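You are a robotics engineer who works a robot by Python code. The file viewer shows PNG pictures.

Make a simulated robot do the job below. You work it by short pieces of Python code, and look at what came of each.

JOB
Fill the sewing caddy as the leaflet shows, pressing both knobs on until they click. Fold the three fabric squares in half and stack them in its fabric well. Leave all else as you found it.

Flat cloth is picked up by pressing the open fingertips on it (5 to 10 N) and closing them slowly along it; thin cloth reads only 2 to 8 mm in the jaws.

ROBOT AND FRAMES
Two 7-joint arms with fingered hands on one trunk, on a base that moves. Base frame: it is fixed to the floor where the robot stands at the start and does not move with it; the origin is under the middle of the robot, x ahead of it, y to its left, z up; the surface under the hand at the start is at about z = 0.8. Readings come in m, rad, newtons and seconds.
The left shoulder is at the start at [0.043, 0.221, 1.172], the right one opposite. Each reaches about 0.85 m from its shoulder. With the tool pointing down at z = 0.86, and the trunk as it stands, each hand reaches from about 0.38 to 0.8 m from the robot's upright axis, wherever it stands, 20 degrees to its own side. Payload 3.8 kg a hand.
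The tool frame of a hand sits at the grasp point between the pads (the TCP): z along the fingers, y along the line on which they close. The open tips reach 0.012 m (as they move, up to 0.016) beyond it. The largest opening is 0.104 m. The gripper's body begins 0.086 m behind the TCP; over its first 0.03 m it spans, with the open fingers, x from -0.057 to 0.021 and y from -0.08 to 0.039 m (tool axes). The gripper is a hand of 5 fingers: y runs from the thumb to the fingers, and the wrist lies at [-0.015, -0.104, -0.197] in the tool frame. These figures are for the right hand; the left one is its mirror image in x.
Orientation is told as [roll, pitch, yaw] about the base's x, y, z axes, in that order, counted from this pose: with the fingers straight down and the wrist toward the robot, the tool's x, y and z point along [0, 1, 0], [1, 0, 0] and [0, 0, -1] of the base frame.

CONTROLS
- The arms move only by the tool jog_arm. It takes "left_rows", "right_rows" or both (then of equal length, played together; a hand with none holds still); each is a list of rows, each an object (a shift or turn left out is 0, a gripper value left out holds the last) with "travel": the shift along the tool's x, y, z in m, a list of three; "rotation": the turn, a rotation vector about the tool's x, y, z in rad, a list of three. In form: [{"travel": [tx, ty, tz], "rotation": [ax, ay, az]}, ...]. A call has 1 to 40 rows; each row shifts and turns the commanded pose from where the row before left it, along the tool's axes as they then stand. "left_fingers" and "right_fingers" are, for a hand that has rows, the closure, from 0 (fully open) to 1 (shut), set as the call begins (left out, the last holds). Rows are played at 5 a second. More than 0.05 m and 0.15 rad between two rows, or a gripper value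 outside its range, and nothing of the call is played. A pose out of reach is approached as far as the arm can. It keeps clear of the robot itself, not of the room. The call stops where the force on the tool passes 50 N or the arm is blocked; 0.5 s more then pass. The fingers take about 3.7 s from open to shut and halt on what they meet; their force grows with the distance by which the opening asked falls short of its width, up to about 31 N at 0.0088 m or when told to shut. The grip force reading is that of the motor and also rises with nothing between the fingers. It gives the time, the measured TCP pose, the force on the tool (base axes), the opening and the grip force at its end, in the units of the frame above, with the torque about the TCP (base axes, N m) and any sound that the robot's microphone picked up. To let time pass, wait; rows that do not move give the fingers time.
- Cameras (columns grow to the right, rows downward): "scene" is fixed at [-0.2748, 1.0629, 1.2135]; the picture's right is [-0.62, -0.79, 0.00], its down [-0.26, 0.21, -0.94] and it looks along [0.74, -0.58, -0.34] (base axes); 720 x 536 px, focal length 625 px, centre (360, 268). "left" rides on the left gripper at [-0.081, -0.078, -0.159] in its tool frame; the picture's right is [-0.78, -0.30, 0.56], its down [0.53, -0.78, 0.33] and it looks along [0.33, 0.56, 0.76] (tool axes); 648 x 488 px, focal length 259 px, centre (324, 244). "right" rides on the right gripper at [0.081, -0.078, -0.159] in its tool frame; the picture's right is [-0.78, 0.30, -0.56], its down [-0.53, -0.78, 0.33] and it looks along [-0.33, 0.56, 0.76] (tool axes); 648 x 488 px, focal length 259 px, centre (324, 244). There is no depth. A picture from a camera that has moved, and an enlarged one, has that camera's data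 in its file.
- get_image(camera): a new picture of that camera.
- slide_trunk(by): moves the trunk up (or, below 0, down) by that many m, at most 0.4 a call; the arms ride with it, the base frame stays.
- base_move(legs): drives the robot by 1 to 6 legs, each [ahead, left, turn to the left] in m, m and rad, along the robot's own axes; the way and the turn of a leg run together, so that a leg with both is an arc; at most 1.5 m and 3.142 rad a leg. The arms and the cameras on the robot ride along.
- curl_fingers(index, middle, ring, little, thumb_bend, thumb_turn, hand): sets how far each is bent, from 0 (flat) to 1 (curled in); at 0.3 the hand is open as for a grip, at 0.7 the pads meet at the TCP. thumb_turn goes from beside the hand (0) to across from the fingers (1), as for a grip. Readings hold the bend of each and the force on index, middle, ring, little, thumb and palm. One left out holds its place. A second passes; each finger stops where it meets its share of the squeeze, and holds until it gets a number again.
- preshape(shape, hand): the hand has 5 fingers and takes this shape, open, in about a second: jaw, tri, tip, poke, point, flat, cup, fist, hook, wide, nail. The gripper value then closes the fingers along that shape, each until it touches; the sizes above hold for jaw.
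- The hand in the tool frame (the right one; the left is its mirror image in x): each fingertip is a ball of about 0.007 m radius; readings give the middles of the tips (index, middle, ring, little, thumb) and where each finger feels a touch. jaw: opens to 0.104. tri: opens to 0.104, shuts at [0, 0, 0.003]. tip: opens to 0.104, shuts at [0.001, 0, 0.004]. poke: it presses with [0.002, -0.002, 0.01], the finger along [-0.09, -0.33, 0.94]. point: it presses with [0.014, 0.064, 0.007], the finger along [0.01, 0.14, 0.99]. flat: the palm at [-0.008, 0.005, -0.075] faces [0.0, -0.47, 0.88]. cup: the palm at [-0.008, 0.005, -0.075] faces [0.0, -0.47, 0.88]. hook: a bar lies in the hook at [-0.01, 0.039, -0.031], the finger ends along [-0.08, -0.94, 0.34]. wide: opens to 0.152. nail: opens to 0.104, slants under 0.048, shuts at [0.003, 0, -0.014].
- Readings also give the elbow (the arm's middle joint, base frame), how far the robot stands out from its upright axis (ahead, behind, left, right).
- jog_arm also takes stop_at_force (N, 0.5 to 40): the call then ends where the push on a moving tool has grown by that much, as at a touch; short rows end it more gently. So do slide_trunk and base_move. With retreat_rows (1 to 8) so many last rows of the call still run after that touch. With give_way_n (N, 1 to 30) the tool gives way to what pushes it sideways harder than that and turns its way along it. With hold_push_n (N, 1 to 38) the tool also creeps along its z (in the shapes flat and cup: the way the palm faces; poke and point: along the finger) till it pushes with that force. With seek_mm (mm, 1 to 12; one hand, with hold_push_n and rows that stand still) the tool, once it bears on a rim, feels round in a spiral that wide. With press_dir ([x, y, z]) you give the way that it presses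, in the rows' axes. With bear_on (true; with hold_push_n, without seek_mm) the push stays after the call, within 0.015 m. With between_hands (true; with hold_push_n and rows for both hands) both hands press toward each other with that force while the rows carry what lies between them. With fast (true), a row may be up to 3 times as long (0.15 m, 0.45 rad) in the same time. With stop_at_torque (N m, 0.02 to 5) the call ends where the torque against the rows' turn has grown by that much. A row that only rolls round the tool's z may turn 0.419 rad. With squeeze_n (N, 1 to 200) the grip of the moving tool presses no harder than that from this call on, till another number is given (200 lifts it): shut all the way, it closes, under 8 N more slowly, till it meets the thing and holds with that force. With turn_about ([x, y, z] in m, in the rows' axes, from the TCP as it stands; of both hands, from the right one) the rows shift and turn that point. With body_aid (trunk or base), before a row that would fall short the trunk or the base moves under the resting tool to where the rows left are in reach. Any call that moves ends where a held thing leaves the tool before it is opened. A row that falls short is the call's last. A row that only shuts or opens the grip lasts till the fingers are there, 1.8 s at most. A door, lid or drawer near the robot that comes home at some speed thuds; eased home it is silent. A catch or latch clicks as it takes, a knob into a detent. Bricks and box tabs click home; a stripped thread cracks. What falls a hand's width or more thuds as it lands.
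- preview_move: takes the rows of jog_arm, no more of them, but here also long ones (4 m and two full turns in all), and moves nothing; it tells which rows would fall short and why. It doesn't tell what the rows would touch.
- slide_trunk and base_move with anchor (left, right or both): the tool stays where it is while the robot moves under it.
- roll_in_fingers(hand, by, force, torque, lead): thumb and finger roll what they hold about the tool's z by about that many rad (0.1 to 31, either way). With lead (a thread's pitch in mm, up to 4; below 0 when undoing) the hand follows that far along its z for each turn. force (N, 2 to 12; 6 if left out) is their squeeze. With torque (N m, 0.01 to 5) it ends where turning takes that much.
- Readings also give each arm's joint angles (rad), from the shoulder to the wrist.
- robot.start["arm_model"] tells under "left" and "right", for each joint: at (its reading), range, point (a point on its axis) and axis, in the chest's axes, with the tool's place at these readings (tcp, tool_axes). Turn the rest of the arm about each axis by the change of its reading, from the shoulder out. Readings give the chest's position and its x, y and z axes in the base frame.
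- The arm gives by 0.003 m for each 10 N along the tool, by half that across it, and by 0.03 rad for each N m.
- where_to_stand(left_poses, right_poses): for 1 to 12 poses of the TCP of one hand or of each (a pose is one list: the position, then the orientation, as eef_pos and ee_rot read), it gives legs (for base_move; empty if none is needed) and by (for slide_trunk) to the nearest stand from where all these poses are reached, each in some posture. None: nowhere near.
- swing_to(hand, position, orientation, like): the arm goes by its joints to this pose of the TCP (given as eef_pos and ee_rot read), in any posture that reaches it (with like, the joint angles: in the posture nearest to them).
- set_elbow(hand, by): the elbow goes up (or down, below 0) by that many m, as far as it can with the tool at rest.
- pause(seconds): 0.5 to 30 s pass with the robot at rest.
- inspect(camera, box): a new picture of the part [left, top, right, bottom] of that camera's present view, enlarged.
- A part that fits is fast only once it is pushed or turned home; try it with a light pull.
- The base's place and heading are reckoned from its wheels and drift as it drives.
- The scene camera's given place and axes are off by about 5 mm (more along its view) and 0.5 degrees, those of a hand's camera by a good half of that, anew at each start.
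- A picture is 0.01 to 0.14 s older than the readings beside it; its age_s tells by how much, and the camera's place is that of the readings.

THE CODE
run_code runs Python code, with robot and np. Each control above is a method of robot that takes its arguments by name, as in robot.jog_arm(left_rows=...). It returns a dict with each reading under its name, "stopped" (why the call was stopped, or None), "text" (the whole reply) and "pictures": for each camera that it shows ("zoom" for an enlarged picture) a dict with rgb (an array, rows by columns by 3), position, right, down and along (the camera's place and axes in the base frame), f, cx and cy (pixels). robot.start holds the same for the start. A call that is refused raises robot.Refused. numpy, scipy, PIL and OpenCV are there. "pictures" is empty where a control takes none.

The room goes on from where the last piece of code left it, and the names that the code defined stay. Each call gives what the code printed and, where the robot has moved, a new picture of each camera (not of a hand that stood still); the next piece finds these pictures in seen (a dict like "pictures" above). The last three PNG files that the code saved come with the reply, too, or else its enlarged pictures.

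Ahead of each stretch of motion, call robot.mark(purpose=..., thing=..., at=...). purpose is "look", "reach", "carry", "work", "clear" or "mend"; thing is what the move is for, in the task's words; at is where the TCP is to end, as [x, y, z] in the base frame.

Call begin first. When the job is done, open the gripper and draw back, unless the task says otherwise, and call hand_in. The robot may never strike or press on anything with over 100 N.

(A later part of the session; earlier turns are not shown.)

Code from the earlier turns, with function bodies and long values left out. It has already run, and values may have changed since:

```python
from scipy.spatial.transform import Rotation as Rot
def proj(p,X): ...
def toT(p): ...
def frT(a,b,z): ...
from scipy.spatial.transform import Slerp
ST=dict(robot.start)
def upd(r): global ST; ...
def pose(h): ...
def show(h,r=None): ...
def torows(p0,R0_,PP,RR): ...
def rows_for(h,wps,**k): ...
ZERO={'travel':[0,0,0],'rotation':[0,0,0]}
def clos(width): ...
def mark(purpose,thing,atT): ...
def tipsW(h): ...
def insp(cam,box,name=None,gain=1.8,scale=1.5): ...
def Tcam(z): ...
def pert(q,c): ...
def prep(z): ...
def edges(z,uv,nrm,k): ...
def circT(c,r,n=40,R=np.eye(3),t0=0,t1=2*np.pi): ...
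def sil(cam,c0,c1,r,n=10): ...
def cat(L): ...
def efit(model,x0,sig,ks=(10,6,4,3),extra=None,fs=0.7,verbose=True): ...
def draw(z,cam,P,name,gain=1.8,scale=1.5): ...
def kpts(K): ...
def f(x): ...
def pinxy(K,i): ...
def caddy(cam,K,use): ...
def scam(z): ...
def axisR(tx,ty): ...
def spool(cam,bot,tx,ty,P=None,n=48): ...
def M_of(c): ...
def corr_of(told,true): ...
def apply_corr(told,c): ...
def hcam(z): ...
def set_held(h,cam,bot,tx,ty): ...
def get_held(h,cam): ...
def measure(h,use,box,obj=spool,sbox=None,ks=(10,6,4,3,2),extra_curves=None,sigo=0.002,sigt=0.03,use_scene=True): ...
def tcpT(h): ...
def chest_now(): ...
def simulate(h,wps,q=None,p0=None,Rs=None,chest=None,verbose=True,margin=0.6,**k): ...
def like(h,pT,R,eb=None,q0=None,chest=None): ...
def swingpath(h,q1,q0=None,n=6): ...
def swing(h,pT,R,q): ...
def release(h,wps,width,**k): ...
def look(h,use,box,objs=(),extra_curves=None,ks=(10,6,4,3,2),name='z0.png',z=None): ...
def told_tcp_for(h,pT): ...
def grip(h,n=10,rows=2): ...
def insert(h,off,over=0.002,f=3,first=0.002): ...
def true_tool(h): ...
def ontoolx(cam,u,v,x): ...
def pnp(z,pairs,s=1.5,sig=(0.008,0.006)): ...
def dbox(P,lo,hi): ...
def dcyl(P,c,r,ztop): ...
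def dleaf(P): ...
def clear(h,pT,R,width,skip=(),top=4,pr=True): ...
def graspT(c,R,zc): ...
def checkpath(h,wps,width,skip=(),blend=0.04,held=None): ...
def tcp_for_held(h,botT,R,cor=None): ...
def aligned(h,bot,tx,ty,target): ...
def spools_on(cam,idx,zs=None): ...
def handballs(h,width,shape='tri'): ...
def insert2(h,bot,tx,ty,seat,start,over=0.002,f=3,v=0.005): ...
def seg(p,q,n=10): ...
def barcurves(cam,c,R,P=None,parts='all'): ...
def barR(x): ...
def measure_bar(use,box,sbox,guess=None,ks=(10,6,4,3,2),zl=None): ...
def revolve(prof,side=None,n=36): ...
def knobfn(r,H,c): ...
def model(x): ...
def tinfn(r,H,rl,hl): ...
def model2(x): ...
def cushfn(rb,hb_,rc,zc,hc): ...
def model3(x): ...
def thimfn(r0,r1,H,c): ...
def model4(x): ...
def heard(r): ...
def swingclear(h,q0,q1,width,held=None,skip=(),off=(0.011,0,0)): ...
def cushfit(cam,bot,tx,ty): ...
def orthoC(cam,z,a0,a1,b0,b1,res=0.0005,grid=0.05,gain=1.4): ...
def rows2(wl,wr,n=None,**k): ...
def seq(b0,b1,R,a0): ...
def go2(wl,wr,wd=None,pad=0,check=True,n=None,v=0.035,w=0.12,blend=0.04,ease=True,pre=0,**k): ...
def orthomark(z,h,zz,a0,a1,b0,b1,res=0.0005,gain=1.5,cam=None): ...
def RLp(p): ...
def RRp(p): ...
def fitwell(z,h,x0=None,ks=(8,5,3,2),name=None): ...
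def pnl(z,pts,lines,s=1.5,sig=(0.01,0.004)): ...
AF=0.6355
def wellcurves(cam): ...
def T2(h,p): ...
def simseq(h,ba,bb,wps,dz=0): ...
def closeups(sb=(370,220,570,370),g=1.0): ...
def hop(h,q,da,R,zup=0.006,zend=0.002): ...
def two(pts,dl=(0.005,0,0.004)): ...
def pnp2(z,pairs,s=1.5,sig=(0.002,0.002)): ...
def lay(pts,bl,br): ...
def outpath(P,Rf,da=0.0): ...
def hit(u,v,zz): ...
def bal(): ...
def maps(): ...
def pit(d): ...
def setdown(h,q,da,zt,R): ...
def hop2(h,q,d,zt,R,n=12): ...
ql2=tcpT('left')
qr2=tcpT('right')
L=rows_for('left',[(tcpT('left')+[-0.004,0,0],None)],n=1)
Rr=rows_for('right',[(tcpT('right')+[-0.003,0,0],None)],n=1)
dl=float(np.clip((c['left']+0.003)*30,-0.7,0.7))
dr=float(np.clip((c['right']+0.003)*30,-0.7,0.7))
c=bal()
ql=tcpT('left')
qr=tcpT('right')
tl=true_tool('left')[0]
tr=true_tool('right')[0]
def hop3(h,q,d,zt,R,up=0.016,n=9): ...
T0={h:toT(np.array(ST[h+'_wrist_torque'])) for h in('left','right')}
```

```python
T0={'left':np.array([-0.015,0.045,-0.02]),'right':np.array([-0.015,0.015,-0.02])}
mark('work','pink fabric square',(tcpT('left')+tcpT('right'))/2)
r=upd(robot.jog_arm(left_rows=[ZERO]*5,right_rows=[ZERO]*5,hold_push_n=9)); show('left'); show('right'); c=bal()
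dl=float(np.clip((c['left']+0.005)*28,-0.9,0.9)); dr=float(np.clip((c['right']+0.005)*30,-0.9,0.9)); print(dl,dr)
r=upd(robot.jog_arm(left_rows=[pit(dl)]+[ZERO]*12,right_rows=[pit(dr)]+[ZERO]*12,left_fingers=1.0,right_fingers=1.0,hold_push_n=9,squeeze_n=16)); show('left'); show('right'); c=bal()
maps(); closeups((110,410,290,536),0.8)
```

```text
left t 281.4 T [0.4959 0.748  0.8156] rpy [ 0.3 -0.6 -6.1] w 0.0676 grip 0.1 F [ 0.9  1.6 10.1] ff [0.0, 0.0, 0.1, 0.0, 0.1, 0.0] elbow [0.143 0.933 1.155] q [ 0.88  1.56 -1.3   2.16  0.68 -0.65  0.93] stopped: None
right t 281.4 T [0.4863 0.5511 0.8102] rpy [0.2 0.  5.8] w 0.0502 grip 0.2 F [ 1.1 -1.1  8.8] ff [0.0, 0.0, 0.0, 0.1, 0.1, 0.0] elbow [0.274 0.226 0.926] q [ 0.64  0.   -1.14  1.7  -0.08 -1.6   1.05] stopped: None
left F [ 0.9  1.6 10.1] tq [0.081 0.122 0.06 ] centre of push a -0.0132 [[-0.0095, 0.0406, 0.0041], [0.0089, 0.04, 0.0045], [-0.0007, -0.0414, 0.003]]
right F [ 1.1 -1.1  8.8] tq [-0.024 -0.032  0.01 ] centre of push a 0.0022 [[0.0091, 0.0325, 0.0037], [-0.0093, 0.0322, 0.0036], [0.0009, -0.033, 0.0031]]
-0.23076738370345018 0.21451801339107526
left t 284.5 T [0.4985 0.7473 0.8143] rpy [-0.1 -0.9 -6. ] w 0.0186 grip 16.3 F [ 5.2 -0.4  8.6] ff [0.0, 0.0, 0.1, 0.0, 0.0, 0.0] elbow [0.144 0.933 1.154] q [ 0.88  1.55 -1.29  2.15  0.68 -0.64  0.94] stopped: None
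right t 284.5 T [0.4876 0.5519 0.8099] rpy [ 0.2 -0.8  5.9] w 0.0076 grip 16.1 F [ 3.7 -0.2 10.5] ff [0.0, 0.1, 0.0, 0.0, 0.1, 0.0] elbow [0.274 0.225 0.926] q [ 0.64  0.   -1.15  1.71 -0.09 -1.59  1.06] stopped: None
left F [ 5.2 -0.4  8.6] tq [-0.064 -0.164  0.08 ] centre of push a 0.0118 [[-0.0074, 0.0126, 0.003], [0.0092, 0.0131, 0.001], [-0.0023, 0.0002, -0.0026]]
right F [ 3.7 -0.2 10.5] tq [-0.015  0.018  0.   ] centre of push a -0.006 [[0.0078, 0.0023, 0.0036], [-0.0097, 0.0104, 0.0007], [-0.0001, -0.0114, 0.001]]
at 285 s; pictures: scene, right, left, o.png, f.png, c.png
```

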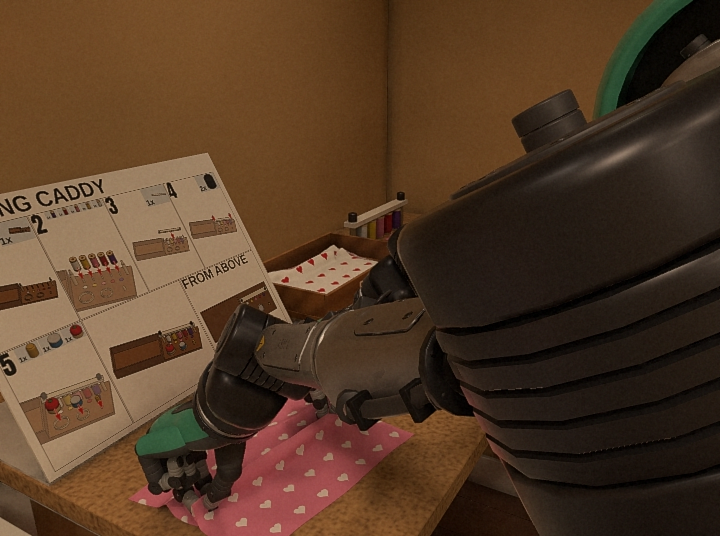

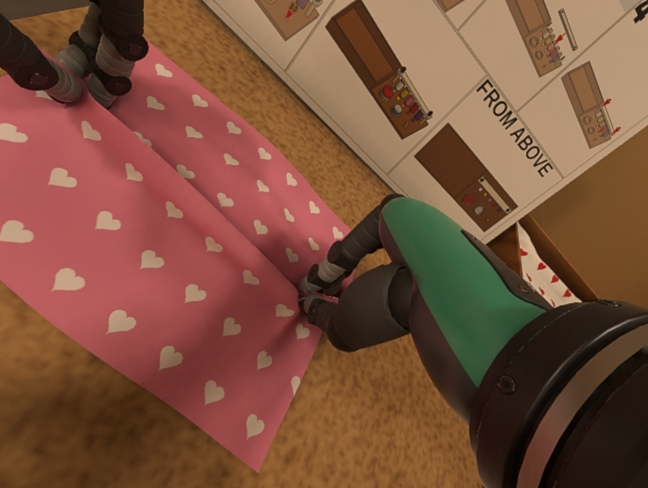

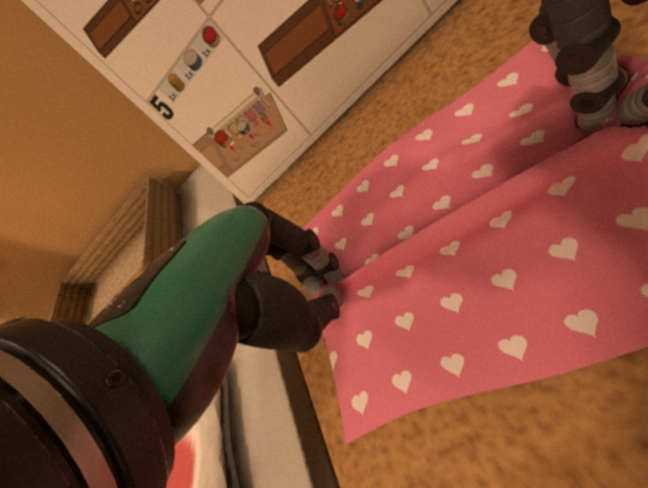

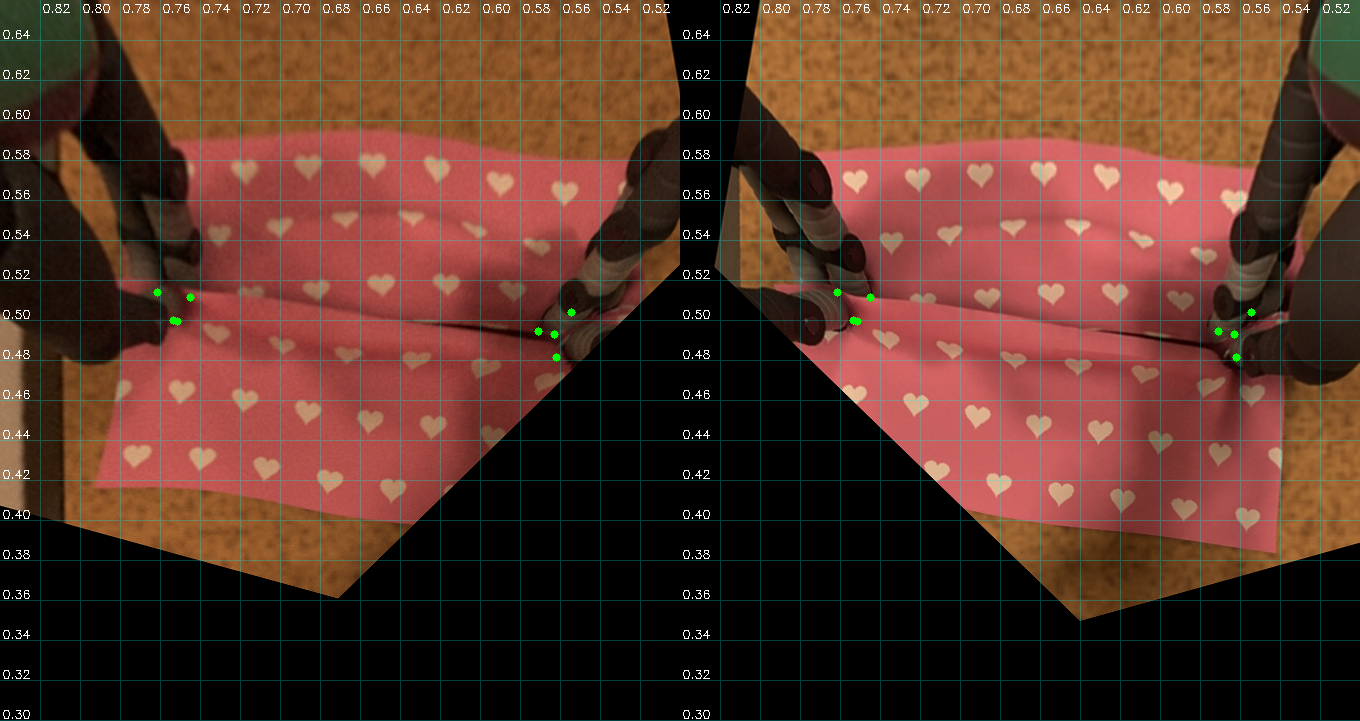

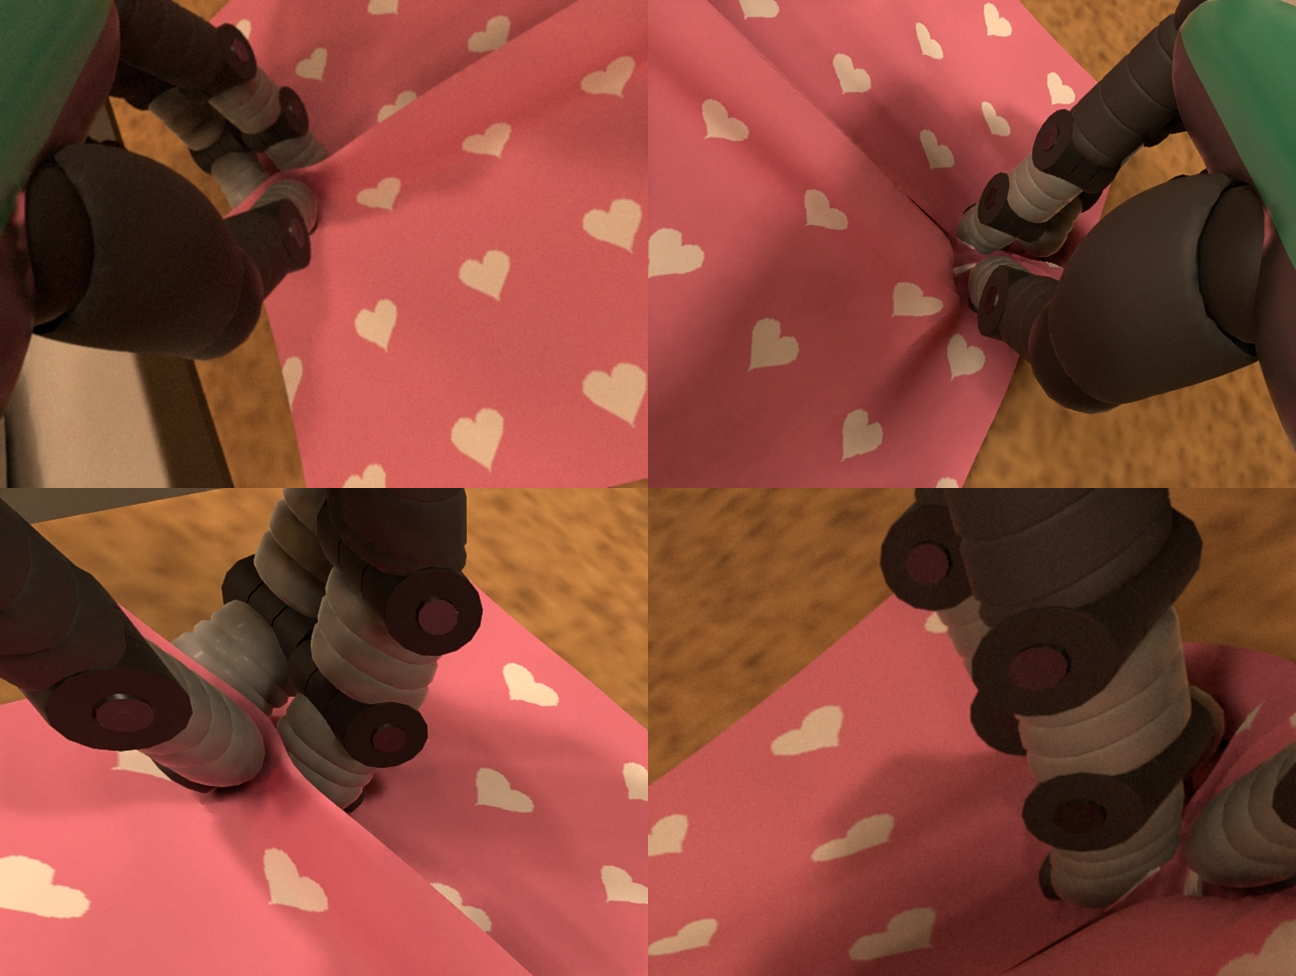

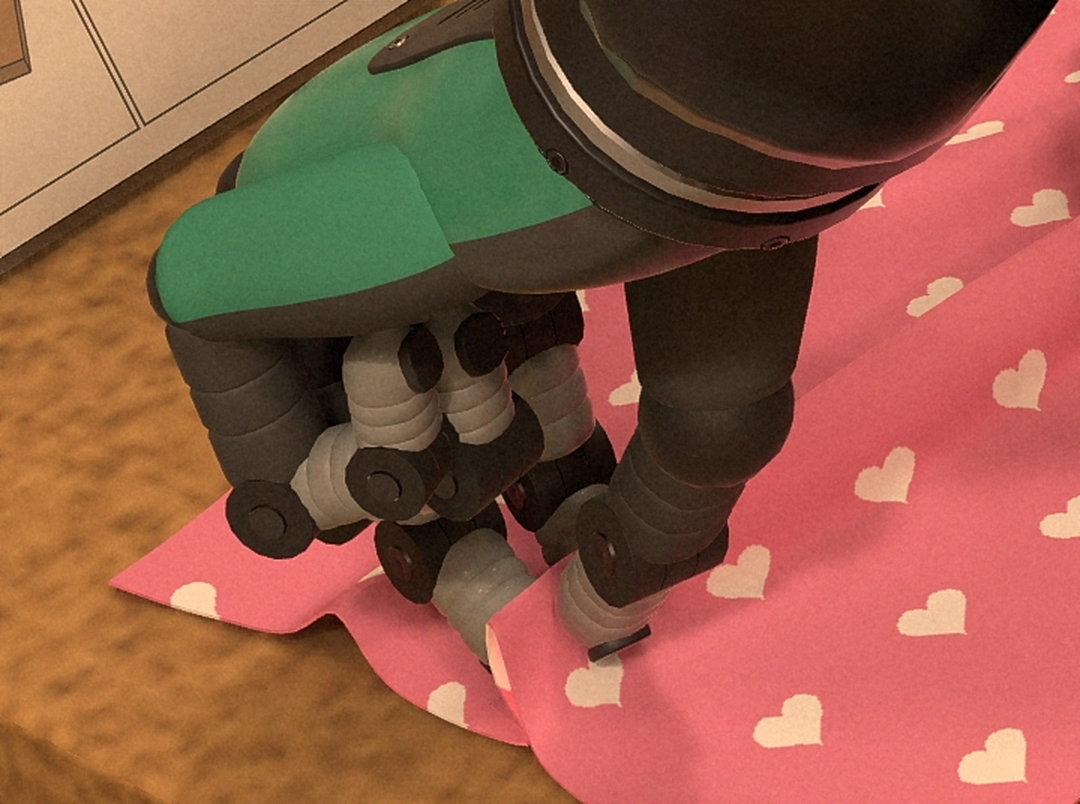

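```python
ql=tcpT('left'); qr=tcpT('right')
mark('carry','pink fabric square',(0.76,0.185,0.85))
r=go2([(ql+[0.0,0,0.012],RLp(0)),(ql+[0.0,0,0.04],RLp(0))],[(qr+[0.002,0,0.012],RRp(0)),(qr+[0.004,0,0.04],RRp(0))],n=7,blend=0.005)
print(ST['left_fingertips'],ST['right_fingertips'])
maps(); closeups((110,380,330,536),0.8)
```

```text
left t 287.9 T [0.4961 0.7476 0.848 ] rpy [ 0.   0.5 -6. ] w 0.0057 grip 16.1 F [ 0.3 -0.9  0.3] ff [0.0, 0.1, 0.0, 0.1, 0.0, 0.1] elbow [0.135 0.934 1.167] q [ 0.92  1.6  -1.24  2.21  0.83 -0.71  0.84] stopped: None
right t 287.9 T [0.4898 0.5516 0.8447] rpy [-0.2  0.2  5.9] w 0.0042 grip 16.5 F [ 0.3  1.4 -0.4] ff [0.0, 0.0, 0.0, 0.0, 0.0, 0.0] elbow [0.284 0.234 0.934] q [ 0.68 -0.03 -1.1   1.75 -0.06 -1.68  1.01] stopped: None
[]
[[-0.0101, 0.0101, 0.004], [0.0097, 0.0101, 0.0031], [0.0245, -0.0039, -0.0649], [0.038, -0.0047, -0.0705], [-0.0013, 0.0002, 0.0]] [[0.0111, -0.0009, 0.0028], [-0.0092, 0.0094, 0.0006], [-0.0252, -0.0038, -0.0668], [-0.0365, -0.0052, -0.0698], [-0.0023, -0.0074, 0.001]]
at 288 s; pictures: scene, right, left, o.png, f.png, c.png
```

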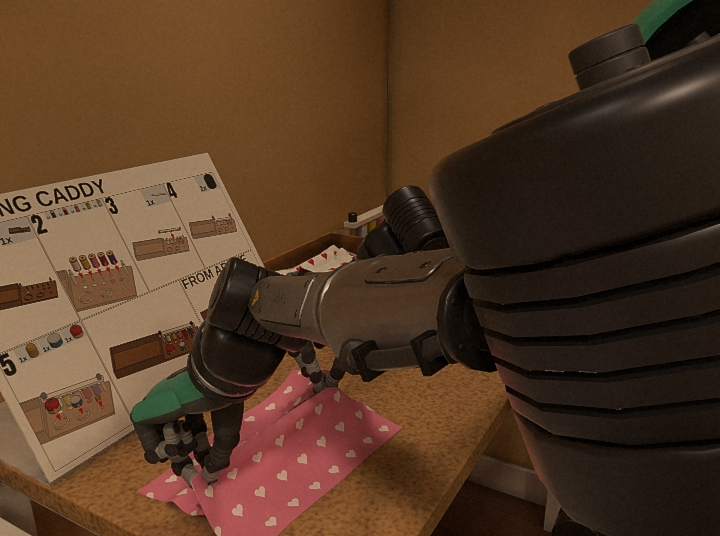

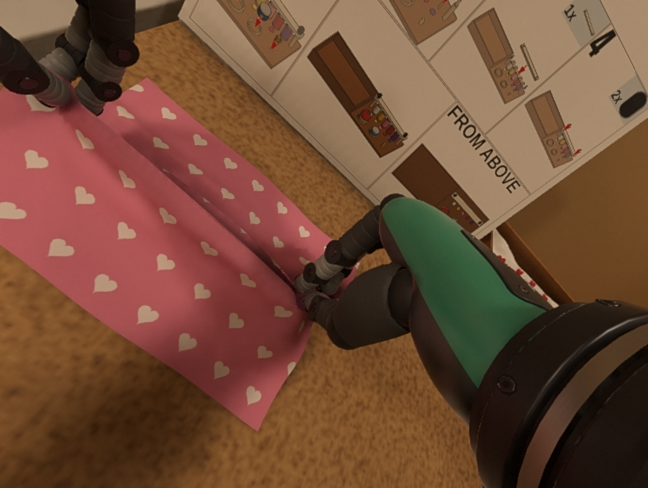

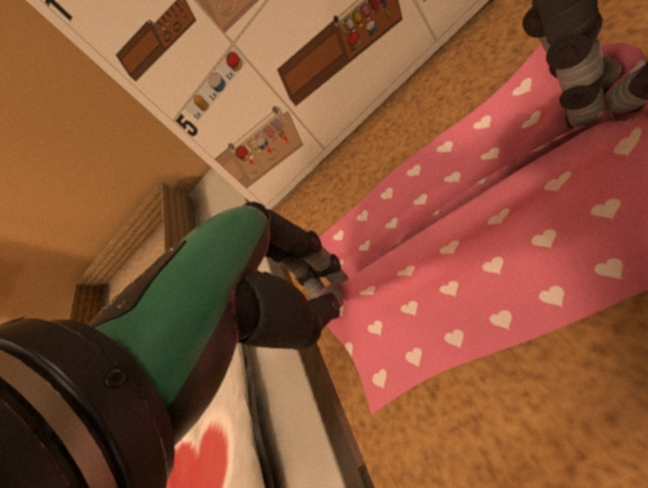

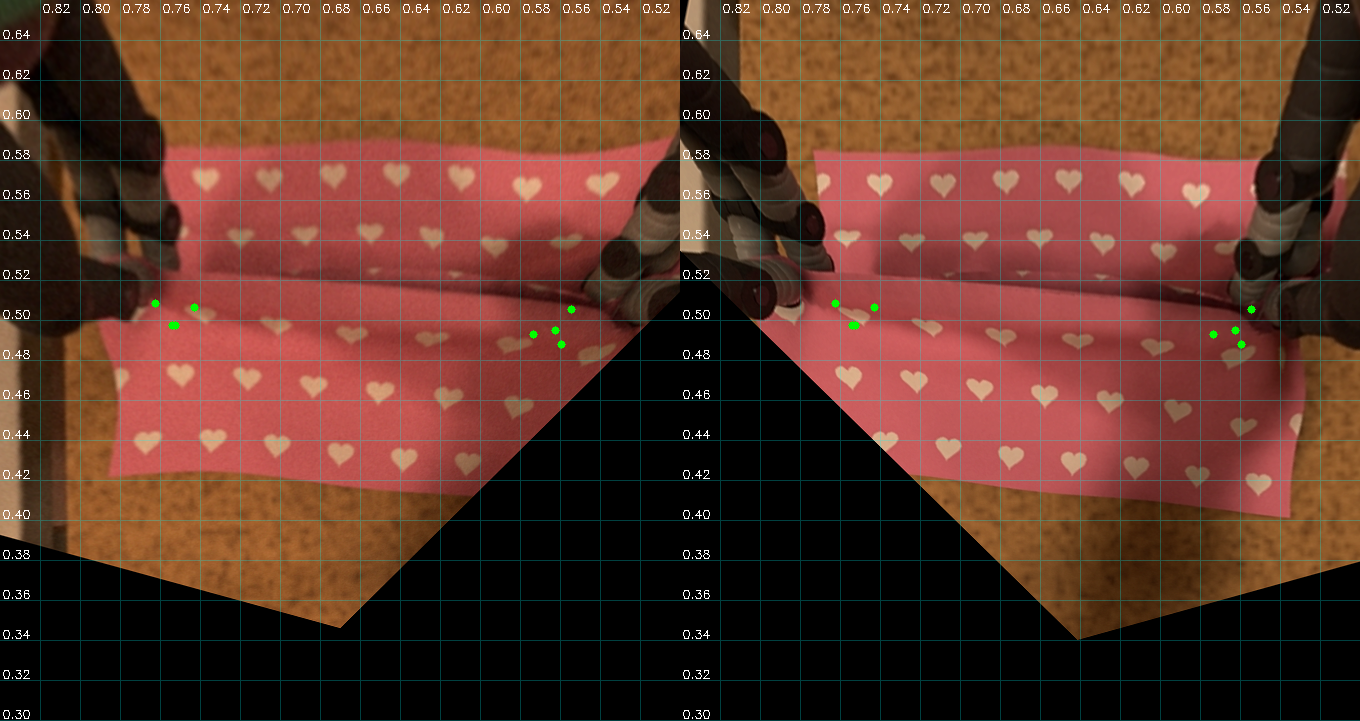

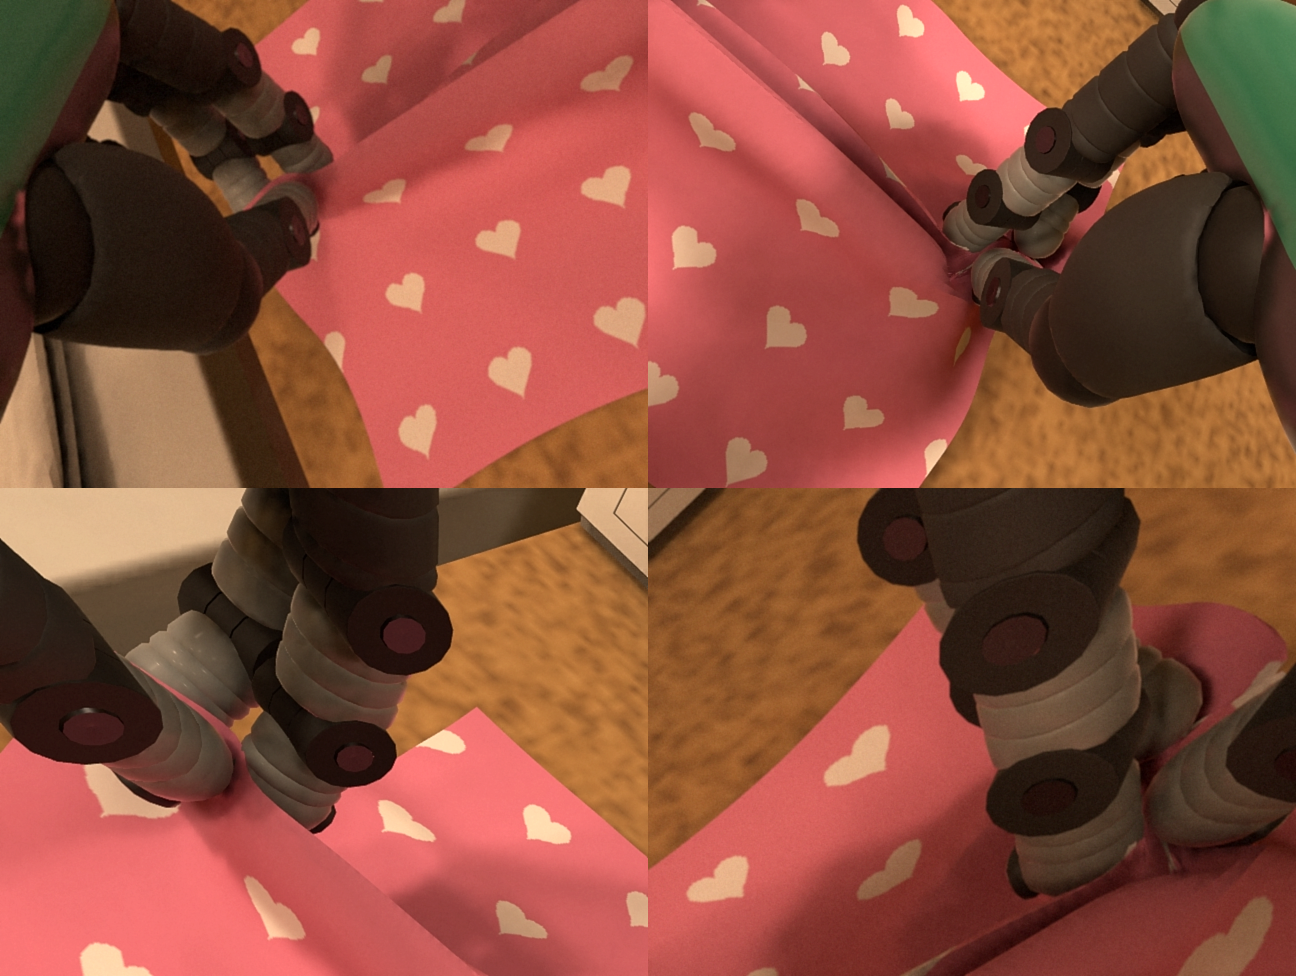

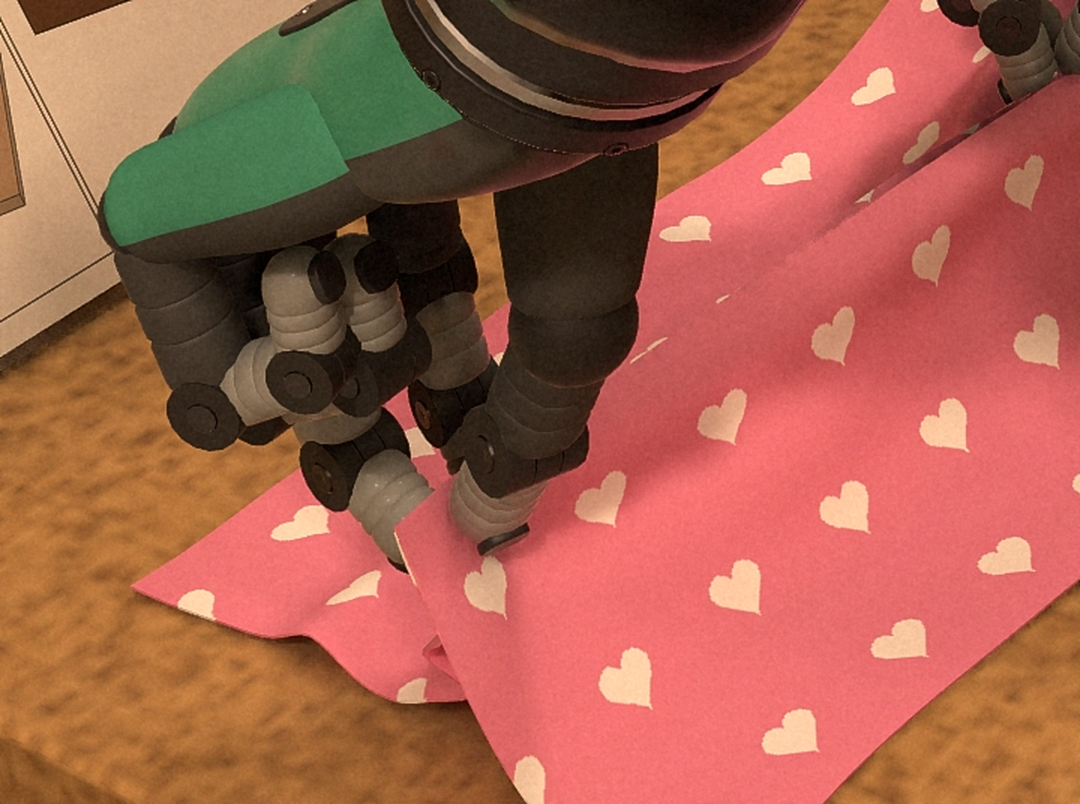

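```python
ql=tcpT('left'); qr=tcpT('right'); sp=ql[1]-qr[1]-0.003; bm=(ql[1]+qr[1])/2
wl,wr=two([(0.497,bm,0.89,0),(0.515,bm-0.01,0.955,0),(0.545,bm-0.08,0.995,0),(0.57,bm-0.29,1.0,0)],dl=(0.003,0,0.005))
simulate('left',wl); simulate('right',wr); checkpath('left',wl,0.005); checkpath('right',wr,0.005)
r=go2(wl,wr,v=0.028,blend=0.03,squeeze_n=18)
print(ST['left_fingertips'],ST['right_fingertips'])
closeups((200,130,480,340),0.8)
```

```text
sim q [ 1.6   0.63 -1.4   1.98  0.95 -1.49  1.22] elbow [0.368 0.792 1.157] b range 0.792 0.935 zmin 1.118 err 0.0001
sim q [ 1.81  1.05 -1.63  2.13  1.09 -1.23  1.07] elbow [ 0.288 -0.039  1.192] b range -0.039 0.233 zmin 0.937 err 0.0001
path clearance [('leaflet', 0.1433, [0.496, 0.747, 0.852]), ('well front', 0.1775, [0.573, 0.456, 1.005]), ('well left', 0.1788, [0.573, 0.456, 1.005]), ('well back', 0.2829, [0.573, 0.456, 1.005])]
path clearance [('well front', 0.1462, [0.57, 0.263, 1.0]), ('leaflet', 0.1463, [0.49, 0.552, 0.849]), ('well left', 0.149, [0.561, 0.338, 0.998]), ('well right', 0.2613, [0.57, 0.263, 1.0])]
left t 291.7 T [0.5738 0.4554 1.0037] rpy [ 0.3  0.4 -6. ] w 0.0023 grip 17.9 F [ 0.2 -1.2  0.5] ff [0.0, 0.1, 0.0, 0.0, 0.1, 0.0] elbow [0.367 0.776 1.104] q [ 1.37  0.57 -1.16  1.97  0.82 -1.63  1.1 ] stopped: None
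right t 291.7 T [0.573 0.263 0.999] rpy [-0.1  0.4  6.4] w 0.0019 grip 18.1 F [-0.4  1.8  0.1] ff [0.0, 0.1, 0.0, 0.1, 0.0, 0.1] elbow [ 0.295 -0.013  1.076] q [ 1.09  0.89 -0.83  2.12  0.87 -1.56  0.84] stopped: None
[]
[[-0.0097, 0.0105, 0.005], [0.0079, 0.009, 0.0027], [0.0245, -0.0039, -0.0649], [0.038, -0.0047, -0.0705], [-0.0013, 0.0002, 0.0]] [[0.0108, -0.0017, 0.0028], [-0.0086, 0.0091, 0.0019], [-0.0252, -0.0038, -0.0668], [-0.0365, -0.0052, -0.0698], [-0.0025, -0.0069, 0.0016]]
at 292 s; pictures: scene, right, left, f.png, c.png
```

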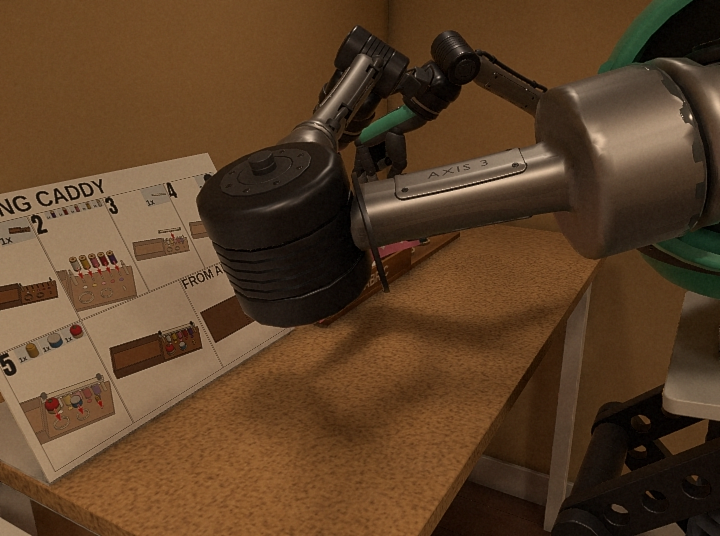

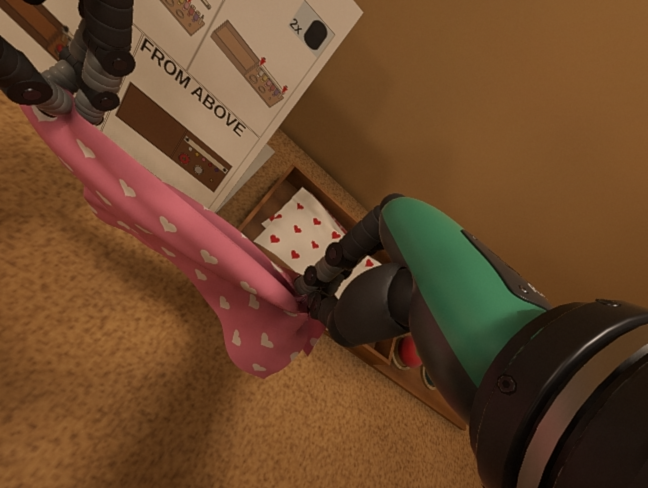

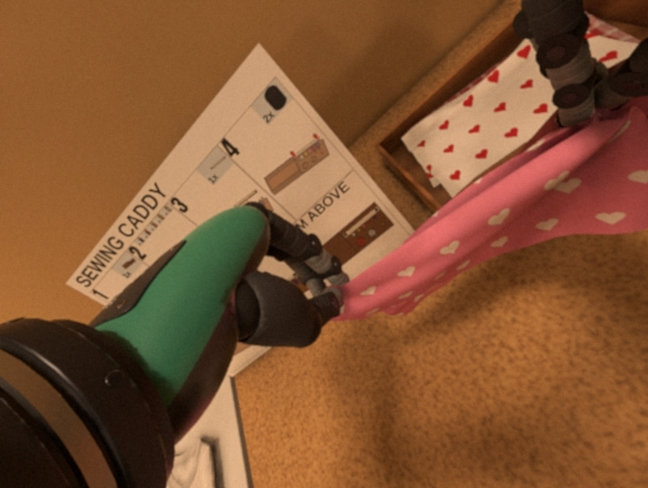

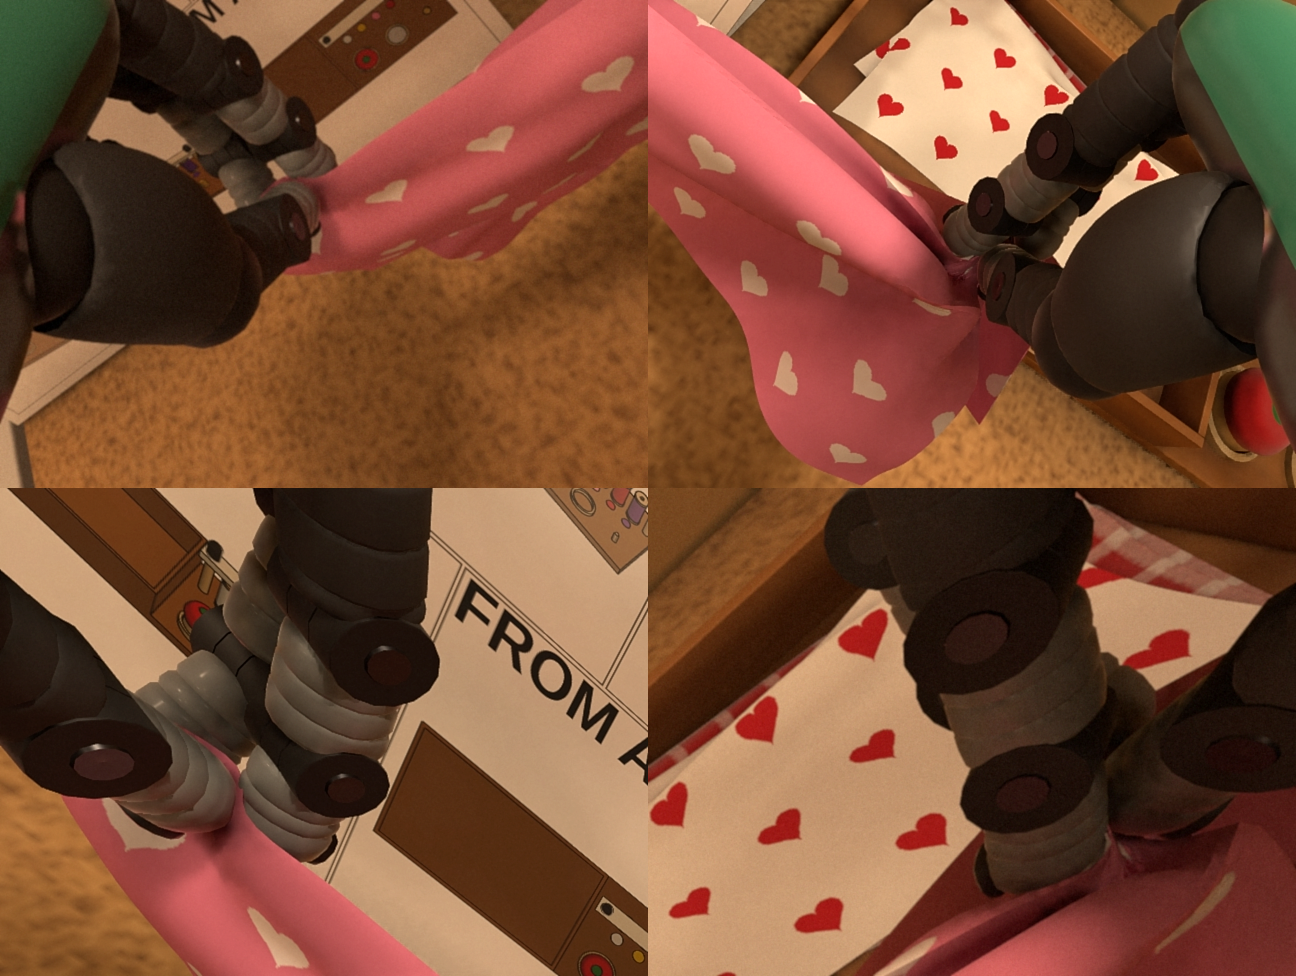

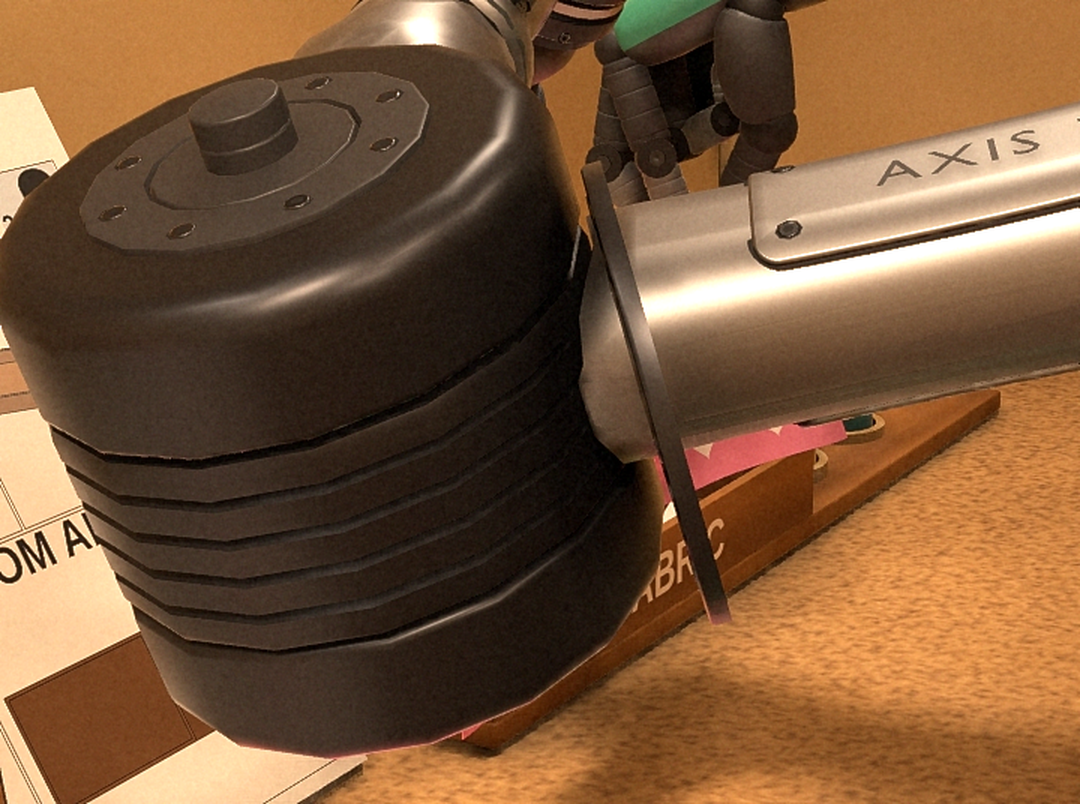

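```python
r=upd(robot.base_move(legs=[[0.012,-0.173,0.0]])); print(r['stopped'],ST['robot x, y, heading'],toT(np.array(ST['robot x, y, heading'][:2]+[0]))); show('left'); show('right')
zr=insp('right',[0,40,400,400],'b.png',gain=1.9); zl=insp('left',[270,30,648,380],'a.png',gain=1.3); z=insp('scene',[300,150,480,320],'c.png',gain=1.8)
for z in(zl,zr):
    for X in [(0.8165,0.048,0.848),(0.8165,0.345,0.848),(0.8165,0.048,0.807),(0.8165,0.345,0.807),(AF,0.345,0.848),(AF,0.048,0.848)]: print(z['cam'],X,(proj(hcam(z),np.array(X))*1.5).round())
```

```text
None [-0.0124, 0.2626, 0.379] [0.0847 0.2489 0.    ]
left t 293.9 T [0.5865 0.2823 1.0036] rpy [ 0.3  0.4 -6.1] w 0.0023 grip 18.3 F [-0.1 -1.3  0.1] ff [0.1, 0.0, 0.1, 0.0, 0.0, 0.0] elbow [0.38  0.606 1.103] q [ 1.37  0.57 -1.16  1.97  0.82 -1.63  1.1 ] stopped: None
right t 293.9 T [0.5852 0.09   0.9981] rpy [0.3 0.2 6.3] w 0.0019 grip 18.2 F [0.2 1.5 0.1] ff [0.0, 0.1, 0.1, 0.0, 0.0, 0.0] elbow [ 0.305 -0.185  1.075] q [ 1.08  0.89 -0.83  2.12  0.87 -1.55  0.84] stopped: None
left (0.8165, 0.048, 0.848) [556. 121.]
left (0.8165, 0.345, 0.848) [249. 396.]
left (0.8165, 0.048, 0.807) [567. 164.]
left (0.8165, 0.345, 0.807) [278. 414.]
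left (0.6355, 0.345, 0.848) [341. 581.]
left (0.6355, 0.048, 0.848) [796. 256.]
right (0.8165, 0.048, 0.848) [703. 365.]
right (0.8165, 0.345, 0.848) [407. 100.]
right (0.8165, 0.048, 0.807) [675. 383.]
right (0.8165, 0.345, 0.807) [397. 142.]
right (0.6355, 0.345, 0.848) [175. 227.]
right (0.6355, 0.048, 0.848) [613. 543.]
at 295 s; pictures: scene, right, left, b.png, a.png, c.png
```

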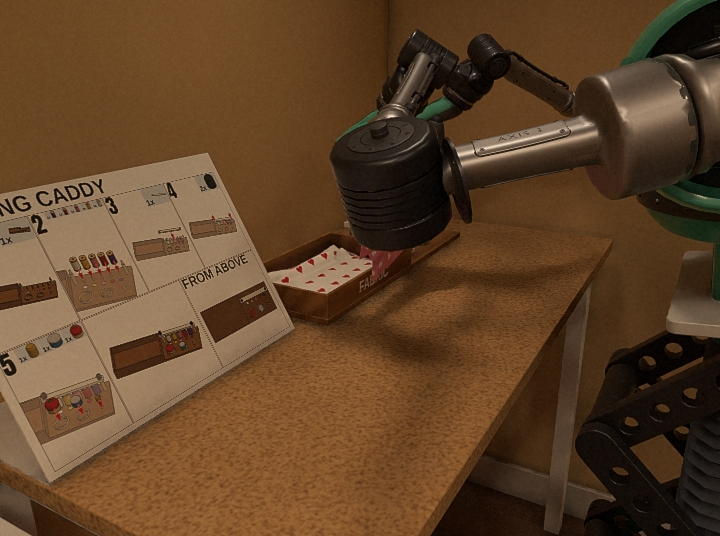

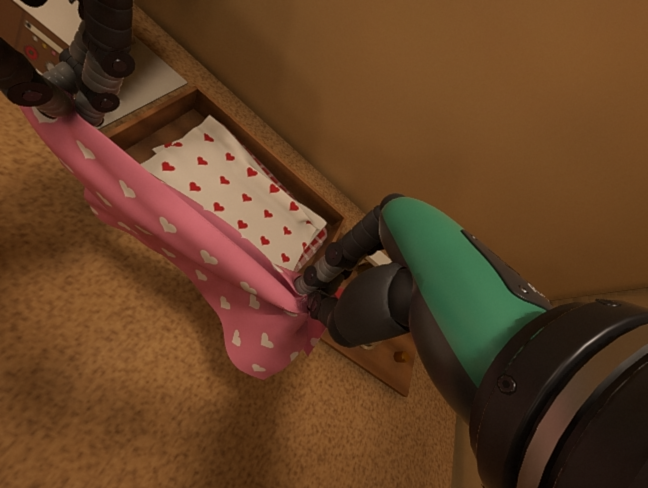

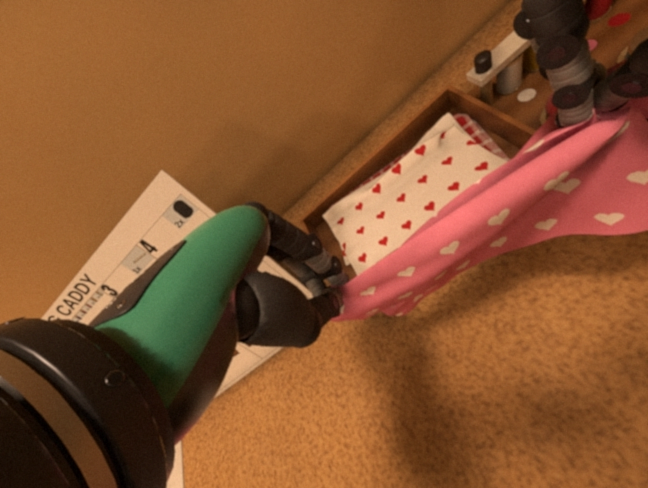

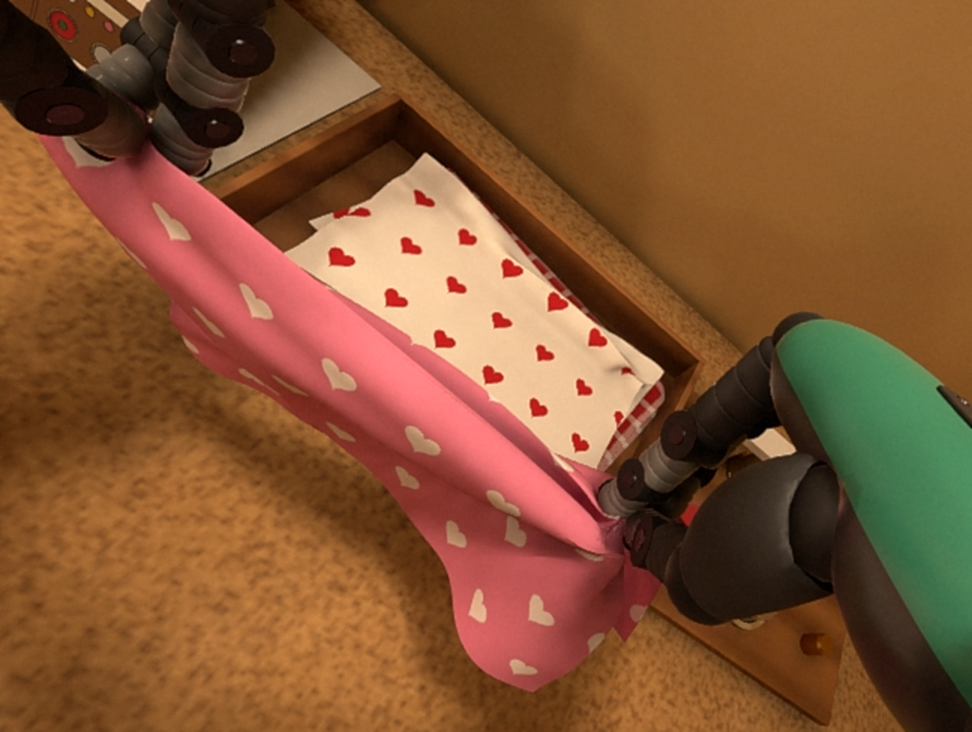

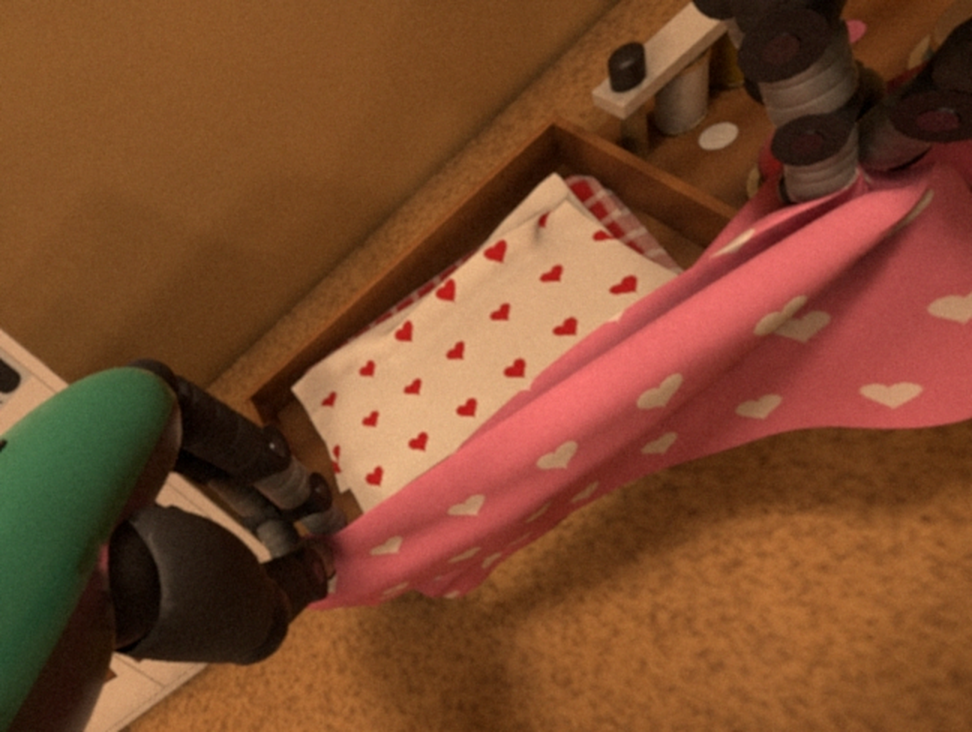

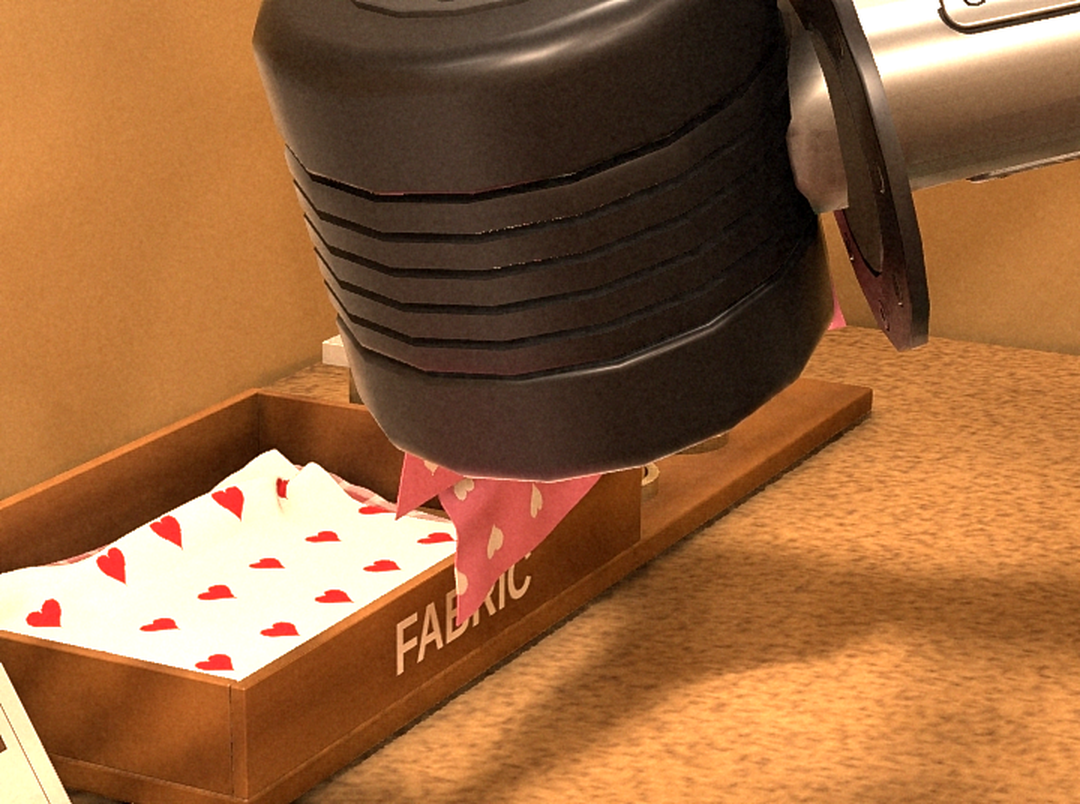

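```python
zs=insp('scene',[300,150,480,320]); sc=scam(zs)
def ona(cam,u,v,a,s=1.5):
    d=np.array(cam['along'])+np.array(cam['right'])*(u/s-cam['cx'])/cam['f']+np.array(cam['down'])*(v/s-cam['cy'])/cam['f']; p=np.array(cam['position']); return (p+d*(a-p[0])/d[0]).round(4)
for a in(0.575,0.59,0.605): print(a,ona(sc,398,518,a),ona(sc,458,625,a),ona(sc,600,476,a))
print(ona(sc,845,326,0.54),ona(sc,845,326,0.555))
pnp2(zl,[((0.8165,0.048,0.848),554,124),((0.8165,0.345,0.848),251,398),((0.8165,0.345,0.807),279,414)])
pnp2(zr,[((0.8165,0.048,0.848),697,361),((0.8165,0.345,0.848),403,101),((0.8165,0.345,0.807),392,140)])
print(true_tool('left')[0],true_tool('right')[0])
```

```text
0.575 [0.575  0.3438 0.9144] [0.575  0.3039 0.8648] [0.575  0.1968 0.8874]
0.59 [0.59   0.3178 0.9043] [0.59   0.2765 0.8531] [0.59   0.1659 0.8765]
0.605 [0.605  0.2918 0.8943] [0.605  0.2491 0.8414] [0.605  0.1349 0.8655]
[0.54   0.0501 0.914 ] [0.555  0.0112 0.9031]
left res [ 1.3 -0.7 -1.1 -0.6 -0.9  1.1] true-told [ 0.0006  0.0055 -0.0036]
right res [ 1.9  2.7 -0.5 -1.9  0.9  0.6] true-told [0.0046 0.0083 0.0017]
[0.5871 0.2878 1.    ] [0.5898 0.0983 0.9998]
at 295 s; pictures: 663_zoom.png
```

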